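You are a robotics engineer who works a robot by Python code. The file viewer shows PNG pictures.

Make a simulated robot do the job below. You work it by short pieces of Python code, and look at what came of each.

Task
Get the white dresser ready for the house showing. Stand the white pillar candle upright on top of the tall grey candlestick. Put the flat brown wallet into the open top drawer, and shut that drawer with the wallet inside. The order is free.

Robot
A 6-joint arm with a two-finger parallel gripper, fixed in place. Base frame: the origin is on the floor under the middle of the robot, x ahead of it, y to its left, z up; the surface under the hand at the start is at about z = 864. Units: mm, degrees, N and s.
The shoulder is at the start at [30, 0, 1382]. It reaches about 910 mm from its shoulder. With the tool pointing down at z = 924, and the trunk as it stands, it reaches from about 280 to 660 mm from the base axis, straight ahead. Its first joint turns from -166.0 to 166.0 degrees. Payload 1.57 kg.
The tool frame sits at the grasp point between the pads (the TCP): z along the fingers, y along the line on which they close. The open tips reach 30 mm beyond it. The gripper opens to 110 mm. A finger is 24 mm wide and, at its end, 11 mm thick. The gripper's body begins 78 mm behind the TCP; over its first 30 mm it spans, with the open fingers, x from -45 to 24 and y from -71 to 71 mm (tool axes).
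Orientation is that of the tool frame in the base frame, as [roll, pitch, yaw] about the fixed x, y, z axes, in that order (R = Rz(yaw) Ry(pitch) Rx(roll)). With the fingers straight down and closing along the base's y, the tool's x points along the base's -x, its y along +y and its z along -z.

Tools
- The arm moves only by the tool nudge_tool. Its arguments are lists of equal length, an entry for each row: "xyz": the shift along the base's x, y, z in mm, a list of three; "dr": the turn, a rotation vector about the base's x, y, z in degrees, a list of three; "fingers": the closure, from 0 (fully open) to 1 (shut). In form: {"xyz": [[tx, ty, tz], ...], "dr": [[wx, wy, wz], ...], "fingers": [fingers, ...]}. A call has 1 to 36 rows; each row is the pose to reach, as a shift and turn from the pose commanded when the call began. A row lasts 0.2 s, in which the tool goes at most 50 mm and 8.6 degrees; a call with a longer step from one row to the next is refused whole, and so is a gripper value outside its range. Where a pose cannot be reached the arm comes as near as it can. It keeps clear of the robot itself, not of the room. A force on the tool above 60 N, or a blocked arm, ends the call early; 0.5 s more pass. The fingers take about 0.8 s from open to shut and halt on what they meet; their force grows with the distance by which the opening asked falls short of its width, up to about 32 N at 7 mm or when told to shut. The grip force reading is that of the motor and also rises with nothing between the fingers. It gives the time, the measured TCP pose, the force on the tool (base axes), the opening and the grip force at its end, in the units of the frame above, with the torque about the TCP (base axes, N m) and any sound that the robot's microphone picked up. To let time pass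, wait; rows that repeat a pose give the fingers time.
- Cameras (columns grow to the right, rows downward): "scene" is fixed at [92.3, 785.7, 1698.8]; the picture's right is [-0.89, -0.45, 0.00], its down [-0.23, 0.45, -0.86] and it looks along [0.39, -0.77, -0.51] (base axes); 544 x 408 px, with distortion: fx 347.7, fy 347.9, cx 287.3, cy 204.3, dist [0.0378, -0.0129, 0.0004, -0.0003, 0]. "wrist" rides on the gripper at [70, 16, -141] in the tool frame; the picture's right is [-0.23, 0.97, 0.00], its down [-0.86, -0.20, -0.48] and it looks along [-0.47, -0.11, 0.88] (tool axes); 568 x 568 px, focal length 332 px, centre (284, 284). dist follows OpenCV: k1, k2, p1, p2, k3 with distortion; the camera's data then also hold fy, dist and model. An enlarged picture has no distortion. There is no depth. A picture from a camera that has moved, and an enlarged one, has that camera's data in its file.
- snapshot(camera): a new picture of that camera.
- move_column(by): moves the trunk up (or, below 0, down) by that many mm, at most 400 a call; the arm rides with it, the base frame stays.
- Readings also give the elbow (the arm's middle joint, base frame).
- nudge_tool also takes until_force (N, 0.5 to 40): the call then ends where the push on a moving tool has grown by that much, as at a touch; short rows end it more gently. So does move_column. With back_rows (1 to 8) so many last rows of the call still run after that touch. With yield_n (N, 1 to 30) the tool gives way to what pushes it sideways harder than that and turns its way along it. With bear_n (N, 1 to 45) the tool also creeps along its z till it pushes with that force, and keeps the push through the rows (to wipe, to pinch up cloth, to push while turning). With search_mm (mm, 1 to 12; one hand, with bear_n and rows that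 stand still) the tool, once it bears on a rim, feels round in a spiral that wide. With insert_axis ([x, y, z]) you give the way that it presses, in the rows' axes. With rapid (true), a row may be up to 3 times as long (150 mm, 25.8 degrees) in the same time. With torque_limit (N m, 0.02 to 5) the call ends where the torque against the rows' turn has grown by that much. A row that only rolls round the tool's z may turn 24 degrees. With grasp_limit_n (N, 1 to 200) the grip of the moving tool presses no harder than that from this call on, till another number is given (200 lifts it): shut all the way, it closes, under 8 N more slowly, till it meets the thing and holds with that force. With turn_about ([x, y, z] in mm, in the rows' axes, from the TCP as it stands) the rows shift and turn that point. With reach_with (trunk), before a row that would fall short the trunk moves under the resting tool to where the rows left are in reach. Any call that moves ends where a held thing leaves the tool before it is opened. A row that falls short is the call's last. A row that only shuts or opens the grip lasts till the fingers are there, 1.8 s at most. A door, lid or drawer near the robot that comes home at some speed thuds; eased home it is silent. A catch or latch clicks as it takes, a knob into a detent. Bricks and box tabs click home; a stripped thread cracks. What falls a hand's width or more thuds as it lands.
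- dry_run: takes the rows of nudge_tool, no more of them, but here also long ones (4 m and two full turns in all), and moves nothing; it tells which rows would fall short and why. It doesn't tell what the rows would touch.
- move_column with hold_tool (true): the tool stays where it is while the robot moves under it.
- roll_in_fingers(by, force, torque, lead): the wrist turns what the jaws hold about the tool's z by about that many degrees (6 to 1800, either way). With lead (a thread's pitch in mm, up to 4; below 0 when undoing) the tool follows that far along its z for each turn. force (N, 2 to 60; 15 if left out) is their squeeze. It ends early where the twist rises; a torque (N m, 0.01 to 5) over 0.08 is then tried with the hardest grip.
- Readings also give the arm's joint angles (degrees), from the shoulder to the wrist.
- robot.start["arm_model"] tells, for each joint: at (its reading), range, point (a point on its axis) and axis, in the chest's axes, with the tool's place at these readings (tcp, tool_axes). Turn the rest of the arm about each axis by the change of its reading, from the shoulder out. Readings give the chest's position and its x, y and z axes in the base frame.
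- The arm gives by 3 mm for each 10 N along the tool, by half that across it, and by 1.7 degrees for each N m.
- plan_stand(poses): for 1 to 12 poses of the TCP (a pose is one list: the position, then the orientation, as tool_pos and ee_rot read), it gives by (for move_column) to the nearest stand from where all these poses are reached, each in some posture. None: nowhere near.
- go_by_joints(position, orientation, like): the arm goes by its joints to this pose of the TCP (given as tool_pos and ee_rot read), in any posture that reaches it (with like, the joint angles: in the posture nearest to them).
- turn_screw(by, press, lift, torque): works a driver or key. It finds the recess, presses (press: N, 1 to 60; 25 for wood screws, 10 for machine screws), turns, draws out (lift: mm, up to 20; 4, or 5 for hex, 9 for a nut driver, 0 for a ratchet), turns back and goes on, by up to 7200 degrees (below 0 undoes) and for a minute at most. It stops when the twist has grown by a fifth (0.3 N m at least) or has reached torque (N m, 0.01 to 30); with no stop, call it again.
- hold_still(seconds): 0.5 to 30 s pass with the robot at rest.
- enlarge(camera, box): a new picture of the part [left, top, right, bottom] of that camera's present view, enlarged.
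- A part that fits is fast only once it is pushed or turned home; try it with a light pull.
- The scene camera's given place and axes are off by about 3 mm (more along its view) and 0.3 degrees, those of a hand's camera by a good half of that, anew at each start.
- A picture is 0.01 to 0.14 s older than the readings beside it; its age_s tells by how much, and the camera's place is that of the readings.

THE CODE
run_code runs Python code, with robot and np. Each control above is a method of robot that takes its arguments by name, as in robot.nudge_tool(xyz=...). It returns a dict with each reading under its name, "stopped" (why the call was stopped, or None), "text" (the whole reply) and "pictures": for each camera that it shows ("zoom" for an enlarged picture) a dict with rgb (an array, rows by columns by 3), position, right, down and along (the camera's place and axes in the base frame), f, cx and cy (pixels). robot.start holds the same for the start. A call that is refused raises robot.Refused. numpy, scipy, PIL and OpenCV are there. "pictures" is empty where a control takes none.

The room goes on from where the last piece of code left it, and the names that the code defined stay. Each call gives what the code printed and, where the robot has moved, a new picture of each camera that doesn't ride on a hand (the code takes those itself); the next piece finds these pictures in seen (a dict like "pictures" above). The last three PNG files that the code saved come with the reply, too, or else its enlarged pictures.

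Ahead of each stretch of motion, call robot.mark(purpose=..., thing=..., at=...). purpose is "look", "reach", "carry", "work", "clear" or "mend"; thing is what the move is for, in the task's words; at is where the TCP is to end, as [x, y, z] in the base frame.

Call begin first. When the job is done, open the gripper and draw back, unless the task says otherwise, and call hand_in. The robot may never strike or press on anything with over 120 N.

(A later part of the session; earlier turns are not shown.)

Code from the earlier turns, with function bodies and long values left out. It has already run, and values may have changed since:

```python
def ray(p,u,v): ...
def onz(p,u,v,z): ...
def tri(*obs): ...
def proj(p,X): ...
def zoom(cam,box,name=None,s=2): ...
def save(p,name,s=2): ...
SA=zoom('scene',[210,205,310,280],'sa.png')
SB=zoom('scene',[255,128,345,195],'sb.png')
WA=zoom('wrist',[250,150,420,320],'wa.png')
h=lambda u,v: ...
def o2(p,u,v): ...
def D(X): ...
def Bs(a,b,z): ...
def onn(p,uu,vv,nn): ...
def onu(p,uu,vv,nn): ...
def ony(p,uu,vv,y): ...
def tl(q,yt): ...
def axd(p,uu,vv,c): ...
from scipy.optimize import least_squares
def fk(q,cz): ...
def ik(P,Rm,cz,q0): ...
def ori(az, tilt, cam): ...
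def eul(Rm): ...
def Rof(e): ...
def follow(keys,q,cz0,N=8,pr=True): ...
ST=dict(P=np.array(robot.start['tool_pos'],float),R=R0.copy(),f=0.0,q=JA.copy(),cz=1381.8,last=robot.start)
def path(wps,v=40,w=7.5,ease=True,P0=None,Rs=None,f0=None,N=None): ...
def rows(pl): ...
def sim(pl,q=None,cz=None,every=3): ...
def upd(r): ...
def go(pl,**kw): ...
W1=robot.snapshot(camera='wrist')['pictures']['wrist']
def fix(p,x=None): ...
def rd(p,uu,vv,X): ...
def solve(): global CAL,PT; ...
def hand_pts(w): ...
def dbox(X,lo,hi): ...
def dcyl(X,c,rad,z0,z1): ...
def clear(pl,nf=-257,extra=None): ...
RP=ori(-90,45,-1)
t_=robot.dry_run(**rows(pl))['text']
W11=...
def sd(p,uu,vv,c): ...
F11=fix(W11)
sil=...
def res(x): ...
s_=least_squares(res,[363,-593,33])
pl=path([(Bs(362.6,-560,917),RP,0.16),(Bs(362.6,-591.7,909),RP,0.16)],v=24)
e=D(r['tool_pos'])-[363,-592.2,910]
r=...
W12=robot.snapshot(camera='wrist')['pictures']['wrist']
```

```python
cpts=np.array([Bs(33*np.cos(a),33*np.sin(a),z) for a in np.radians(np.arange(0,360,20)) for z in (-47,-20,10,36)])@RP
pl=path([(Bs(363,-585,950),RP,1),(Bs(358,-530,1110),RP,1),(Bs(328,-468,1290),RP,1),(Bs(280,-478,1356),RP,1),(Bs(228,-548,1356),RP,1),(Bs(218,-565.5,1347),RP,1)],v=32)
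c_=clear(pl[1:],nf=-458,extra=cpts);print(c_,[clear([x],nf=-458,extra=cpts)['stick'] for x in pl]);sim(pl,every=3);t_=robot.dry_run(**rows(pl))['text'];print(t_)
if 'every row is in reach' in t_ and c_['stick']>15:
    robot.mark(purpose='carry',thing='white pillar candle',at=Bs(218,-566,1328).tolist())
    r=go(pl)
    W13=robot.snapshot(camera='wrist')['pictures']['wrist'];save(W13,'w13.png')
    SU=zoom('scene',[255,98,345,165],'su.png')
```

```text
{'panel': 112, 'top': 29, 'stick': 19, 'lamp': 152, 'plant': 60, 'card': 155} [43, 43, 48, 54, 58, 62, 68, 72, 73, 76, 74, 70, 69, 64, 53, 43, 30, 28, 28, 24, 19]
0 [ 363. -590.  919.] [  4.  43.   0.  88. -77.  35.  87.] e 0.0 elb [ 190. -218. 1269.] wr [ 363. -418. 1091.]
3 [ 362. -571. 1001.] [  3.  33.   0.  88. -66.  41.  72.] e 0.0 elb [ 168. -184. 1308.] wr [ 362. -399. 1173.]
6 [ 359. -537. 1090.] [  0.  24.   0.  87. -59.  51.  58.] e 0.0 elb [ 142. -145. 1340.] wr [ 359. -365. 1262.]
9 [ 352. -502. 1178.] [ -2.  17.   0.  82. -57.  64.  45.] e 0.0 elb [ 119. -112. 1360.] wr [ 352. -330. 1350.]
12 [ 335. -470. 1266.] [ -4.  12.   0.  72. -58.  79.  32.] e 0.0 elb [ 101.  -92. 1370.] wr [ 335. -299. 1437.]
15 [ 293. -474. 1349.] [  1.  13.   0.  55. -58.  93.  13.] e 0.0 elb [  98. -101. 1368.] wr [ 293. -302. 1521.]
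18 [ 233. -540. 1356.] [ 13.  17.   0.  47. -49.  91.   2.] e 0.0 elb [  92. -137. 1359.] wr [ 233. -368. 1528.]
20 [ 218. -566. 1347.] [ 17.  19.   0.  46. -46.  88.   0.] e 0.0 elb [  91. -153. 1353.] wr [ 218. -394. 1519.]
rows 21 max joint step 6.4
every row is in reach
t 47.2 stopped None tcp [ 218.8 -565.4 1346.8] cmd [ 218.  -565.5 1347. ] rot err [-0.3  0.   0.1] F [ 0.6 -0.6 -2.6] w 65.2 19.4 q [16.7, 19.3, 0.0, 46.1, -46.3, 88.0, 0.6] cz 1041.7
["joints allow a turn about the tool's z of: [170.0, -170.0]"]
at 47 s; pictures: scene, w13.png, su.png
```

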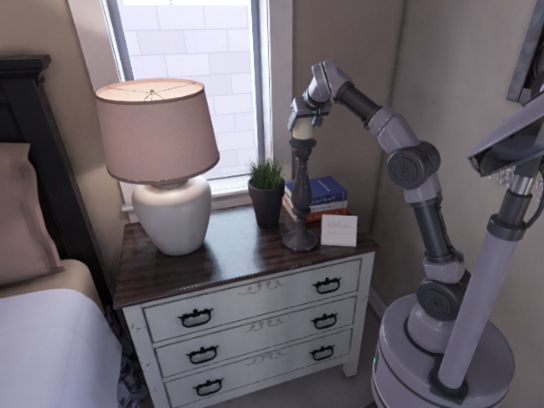

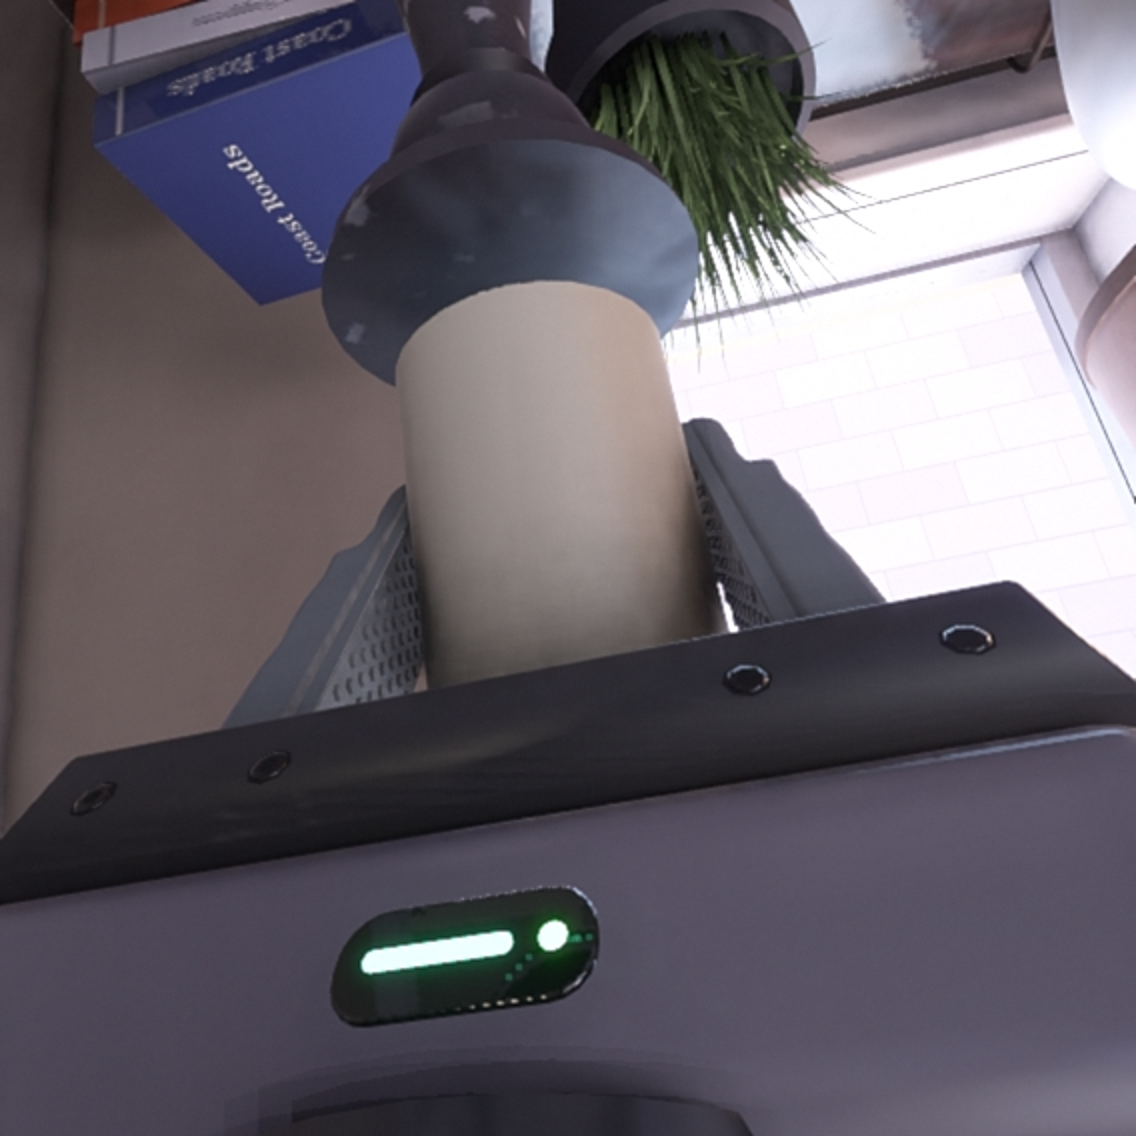

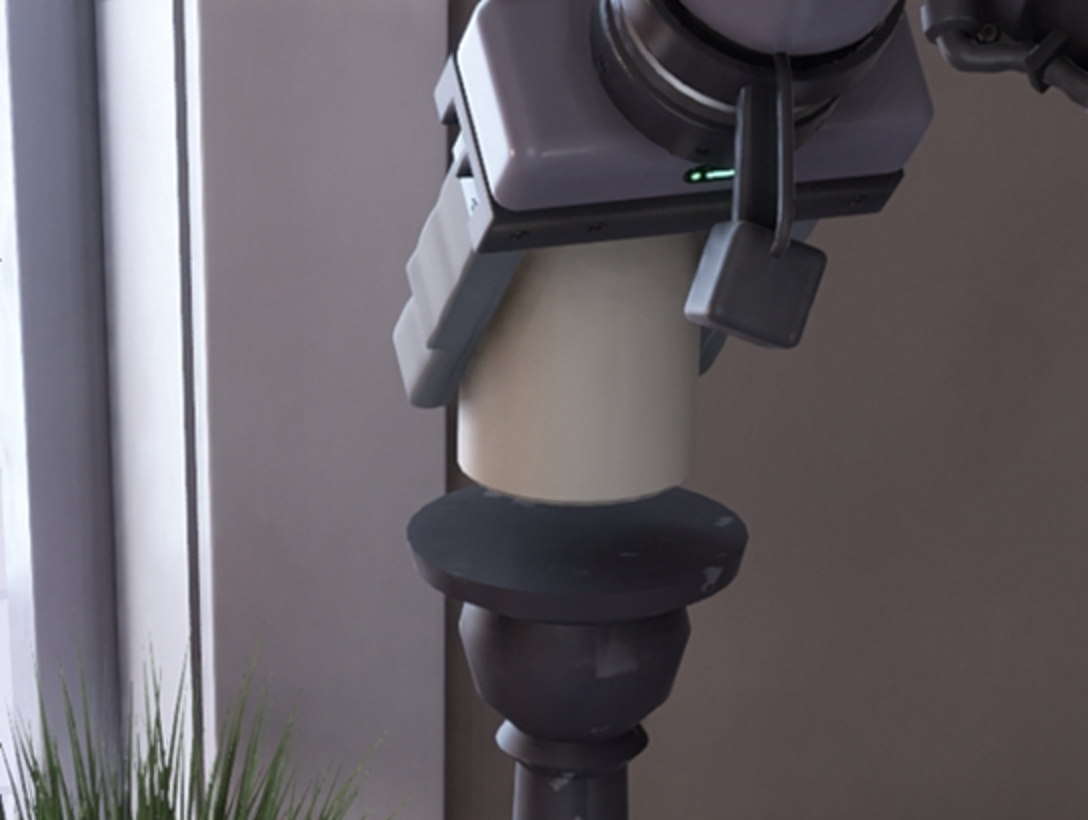

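```python
F13=fix(W13)
rim=[(322,292),(345,352),(390,384),(540,139),(600,148),(660,181),(697,240),(690,300),(470,148)]
for z in (1278,1281,1284):
    P=np.array([D(onz(*o2(F13,*q),z))[:2] for q in rim])
    s_=least_squares(lambda x:np.hypot(P[:,0]-x[0],P[:,1]-x[1])-x[2],[218,-566,48]);print(z,s_.x.round(1),np.abs(s_.fun).max().round(1))
for a,b in [((357,333),(724,159)),((463,258),(630,191))]:
    X,e=tri(o2(F13,*a),o2(fix(SB),*b));print(D(X),e)
foot=[(400,355),(440,310),(500,286),(550,280),(610,290),(652,318)]
P=np.array([D(onz(*o2(F13,*q),1346.8-47))[:2] for q in foot])
s_=least_squares(lambda x:np.hypot(P[:,0]-x[0],P[:,1]-x[1])-32.5,[218,-566]);print('candle foot',s_.x.round(1),s_.fun.round(1))
```

```text
1278 [ 216.3 -571.2   49.8] 0.3
1281 [ 216.8 -567.5   48.6] 0.3
1284 [ 217.3 -563.7   47.3] 0.3
[ 174.3 -564.7 1279.4] [0.8, 0.8]
[ 209.1 -548.4 1279.5] [0.8, 0.8]
candle foot [ 217.6 -568.2] [ 0.7  0.1 -0.3 -0.3 -0.2  0.9]
at 47 s; pictures: none, as the robot has not moved
```

```python
zs=[1343,1339,1335.5,1333,1331,1329,1327,1325,1323,1321]
r=go([(Bs(217,-566,z),RP,1.0) for z in zs],until_force=2.2)
W14=robot.snapshot(camera='wrist')['pictures']['wrist'];save(W14,'w14.png')
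SV=zoom('scene',[255,98,345,165],'sv.png')
```

```text
t 49.5 stopped stopped in row 9: the force on the tool changed by as much as was asked; the commanded pose now lies on the row's line, as far along as the tool got tcp [ 217.6 -565.3 1327.4] cmd [ 217.6 -565.3 1327.4] rot err [0. 0. 0.] F [-0.6 -1.  -2.6] w 65.2 19.5 q [17.0, 16.9, 0.0, 53.7, -44.3, 81.8, 4.7] cz 1041.6
["joints allow a turn about the tool's z of: [160.0, -170.0]", "stopped in row 9: the force on the tool changed by as much as was asked; the commanded pose now lies on the row's line, as far along as the tool got"]
at 50 s; pictures: scene, w14.png, sv.png
```

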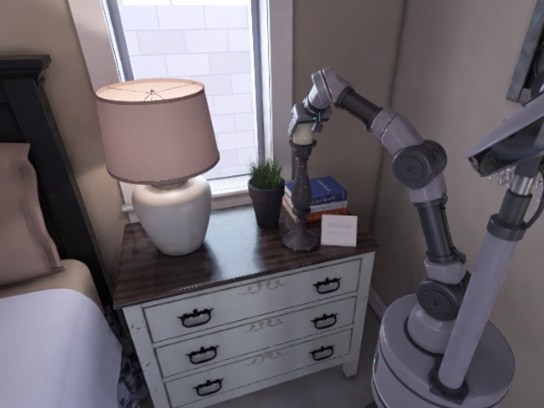

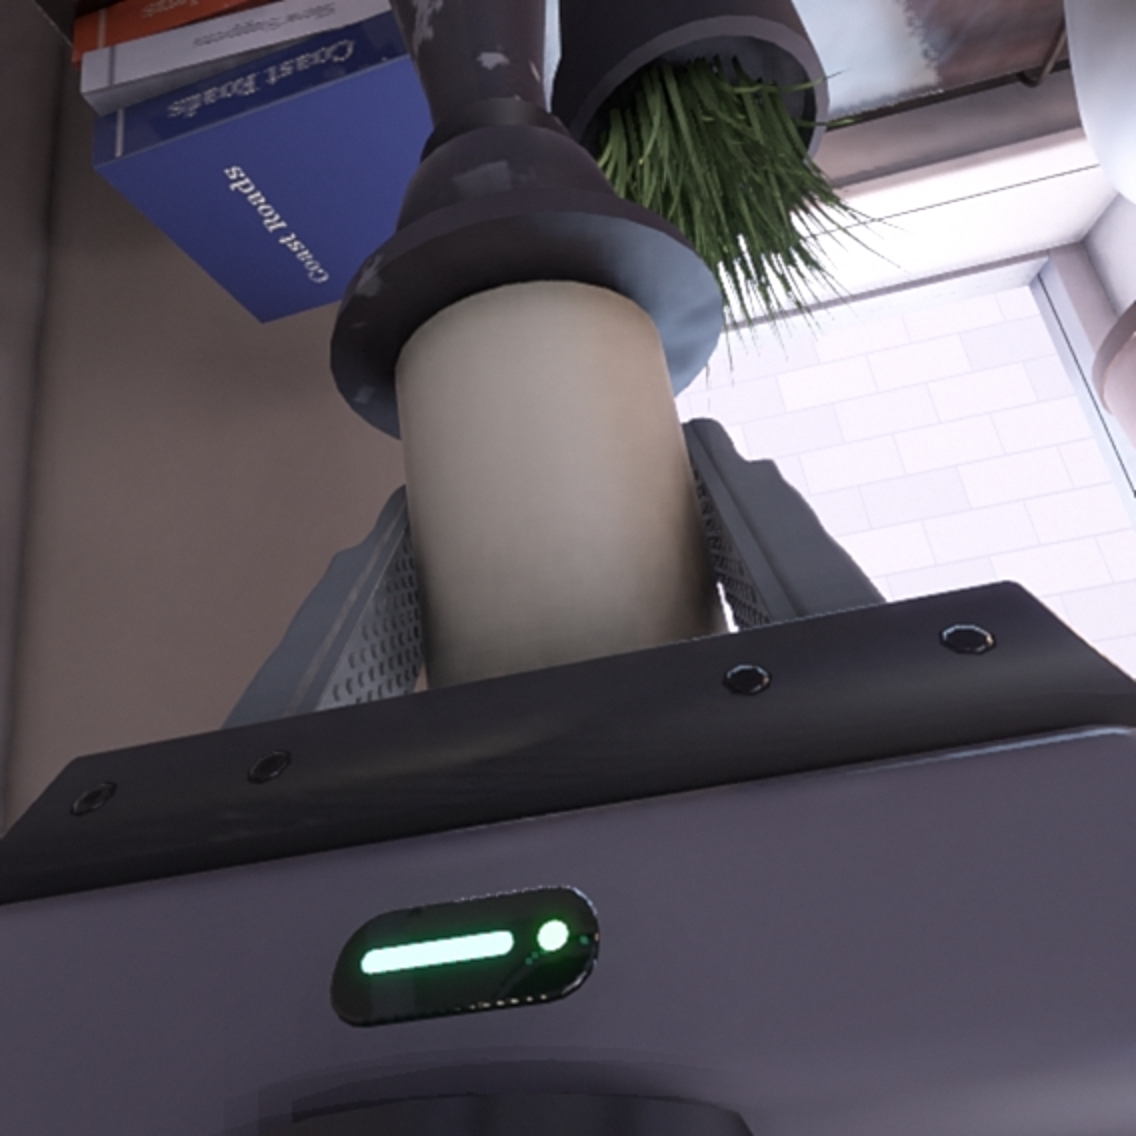

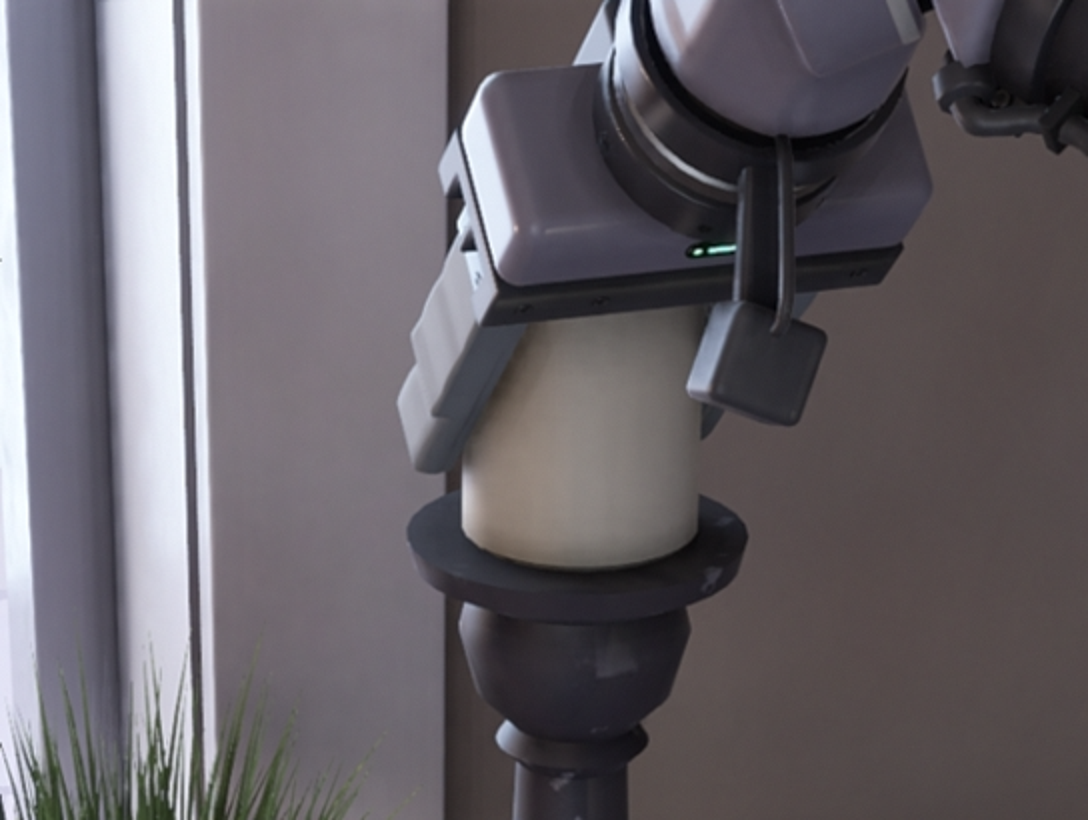

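```python
robot.mark(purpose='clear',thing='white pillar candle',at=Bs(218,-400,1385).tolist())
p=ST['P']+[0,0,-0.6];Rc=ST['R'].copy()
r=go([(p,Rc,0.05)])
if r['width']>95:
    pl=path([(Bs(217.6,-520,1348),RP,0.0),(Bs(218,-400,1385),RP,0.0)],v=28)
    print(robot.dry_run(**rows(pl))['text'])
    r=go(pl)
W15=robot.snapshot(camera='wrist')['pictures']['wrist'];save(W15,'w15.png')
SW=zoom('scene',[200,100,390,280],'sw.png')
SX=zoom('scene',[105,200,405,408],'sx.png')
```

```text
t 50.3 stopped None tcp [ 217.7 -565.4 1327.4] cmd [ 217.6 -565.3 1326.8] rot err [0. 0. 0.] F [-0.3  0.1 -1.6] w 104.2 0.1 q [17.0, 17.0, 0.0, 53.6, -44.3, 81.8, 4.6] cz 1041.7
["joints allow a turn about the tool's z of: [160.0, -170.0]"]
every row is in reach
t 52.6 stopped None tcp [ 218.5 -400.9 1384.4] cmd [ 218. -400. 1385.] rot err [ 0.2 -0.4 -0. ] F [-0.3 -0.3 -0.3] w 110.0 0.0 q [1.7, -3.5, 0.0, 67.8, -58.5, 96.7, 9.5] cz 1041.7
["joints allow a turn about the tool's z of: [160.0, -180.0]"]
at 53 s; pictures: scene, w15.png, sw.png, sx.png
```

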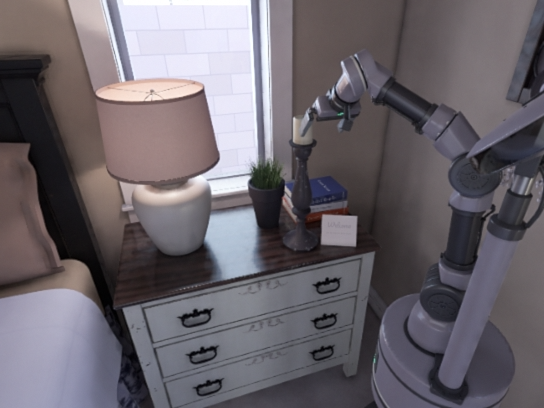

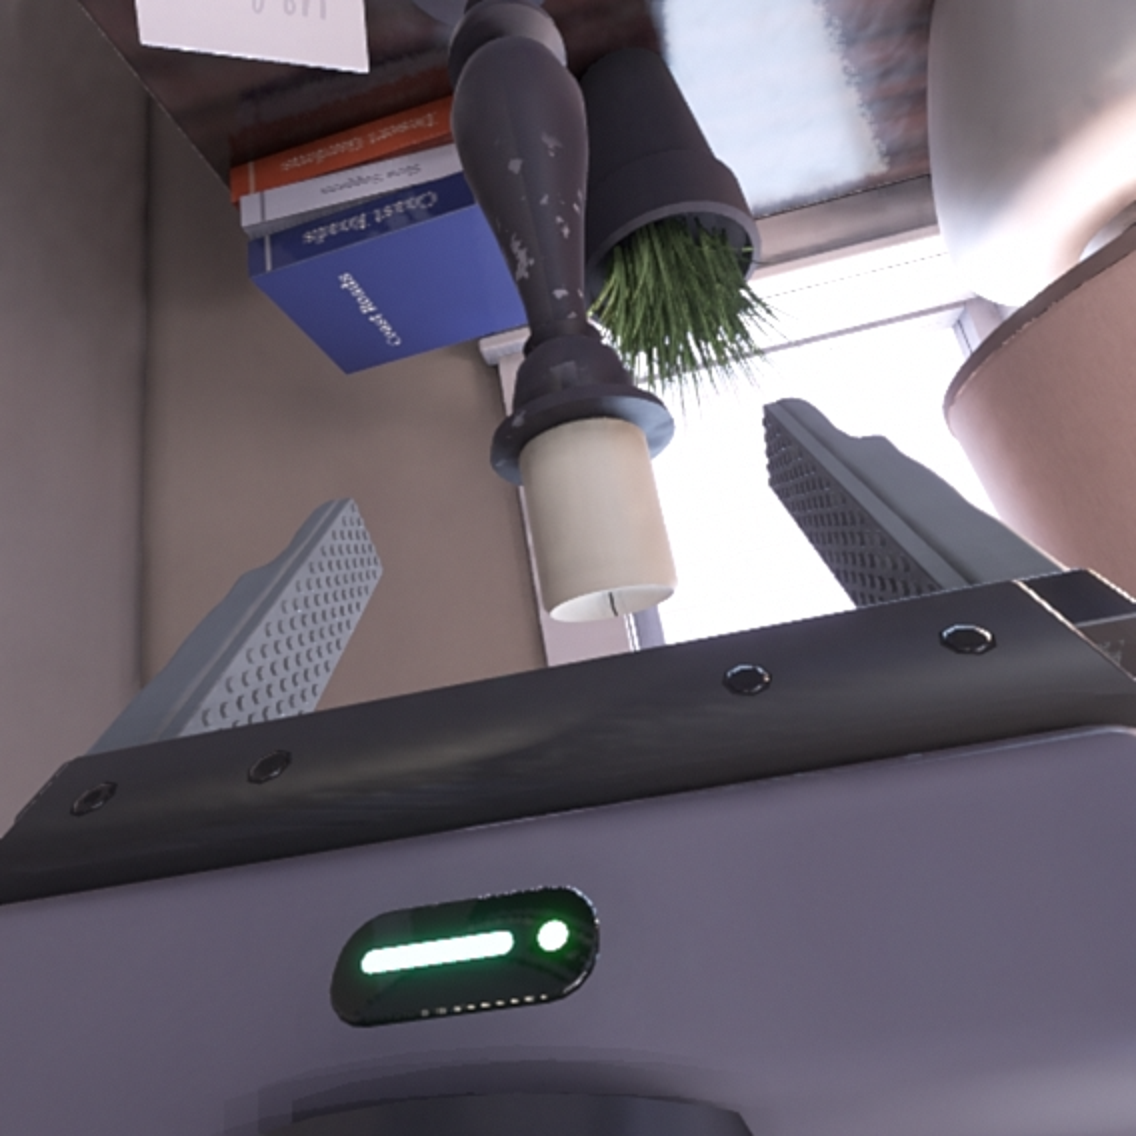

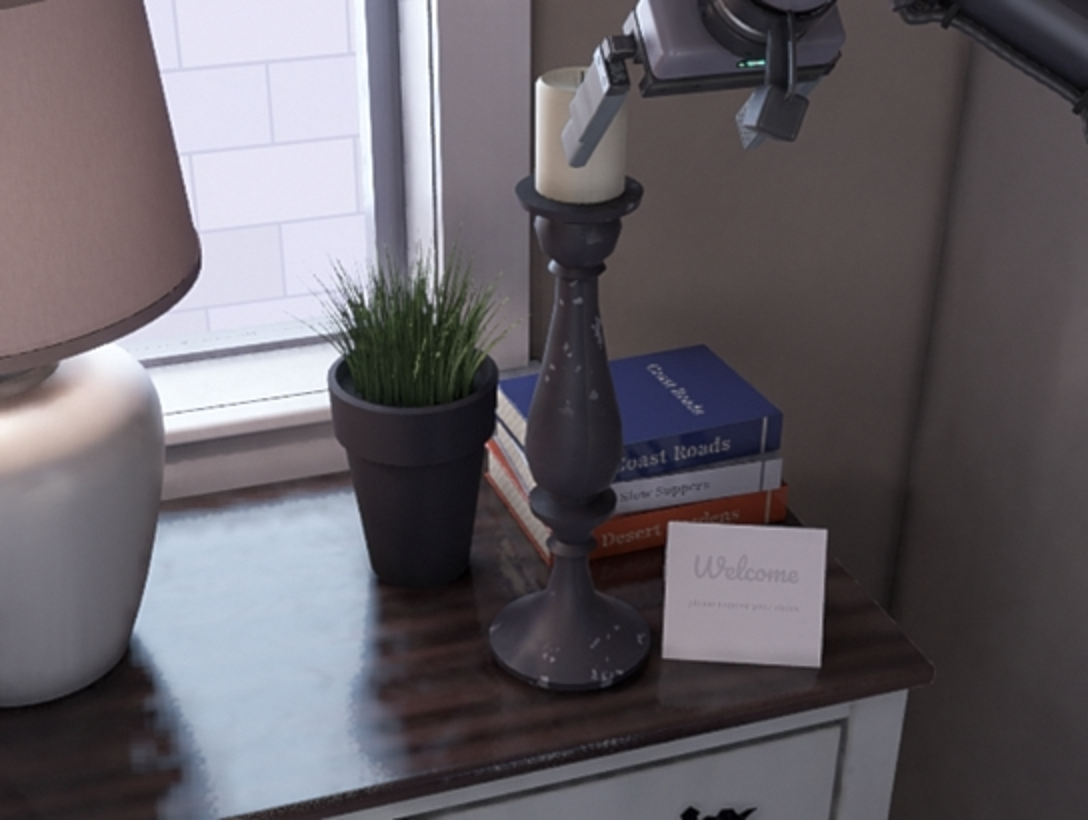

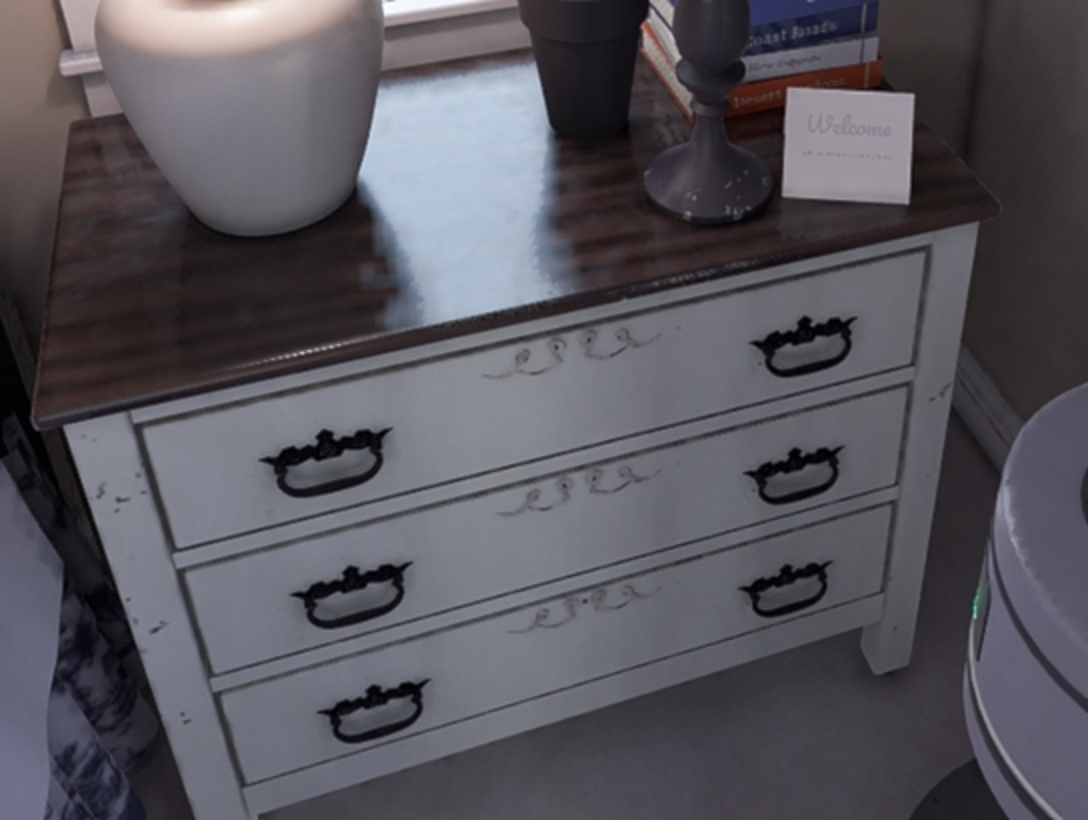

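Request:
hand_in()

```text
Handed in.
```

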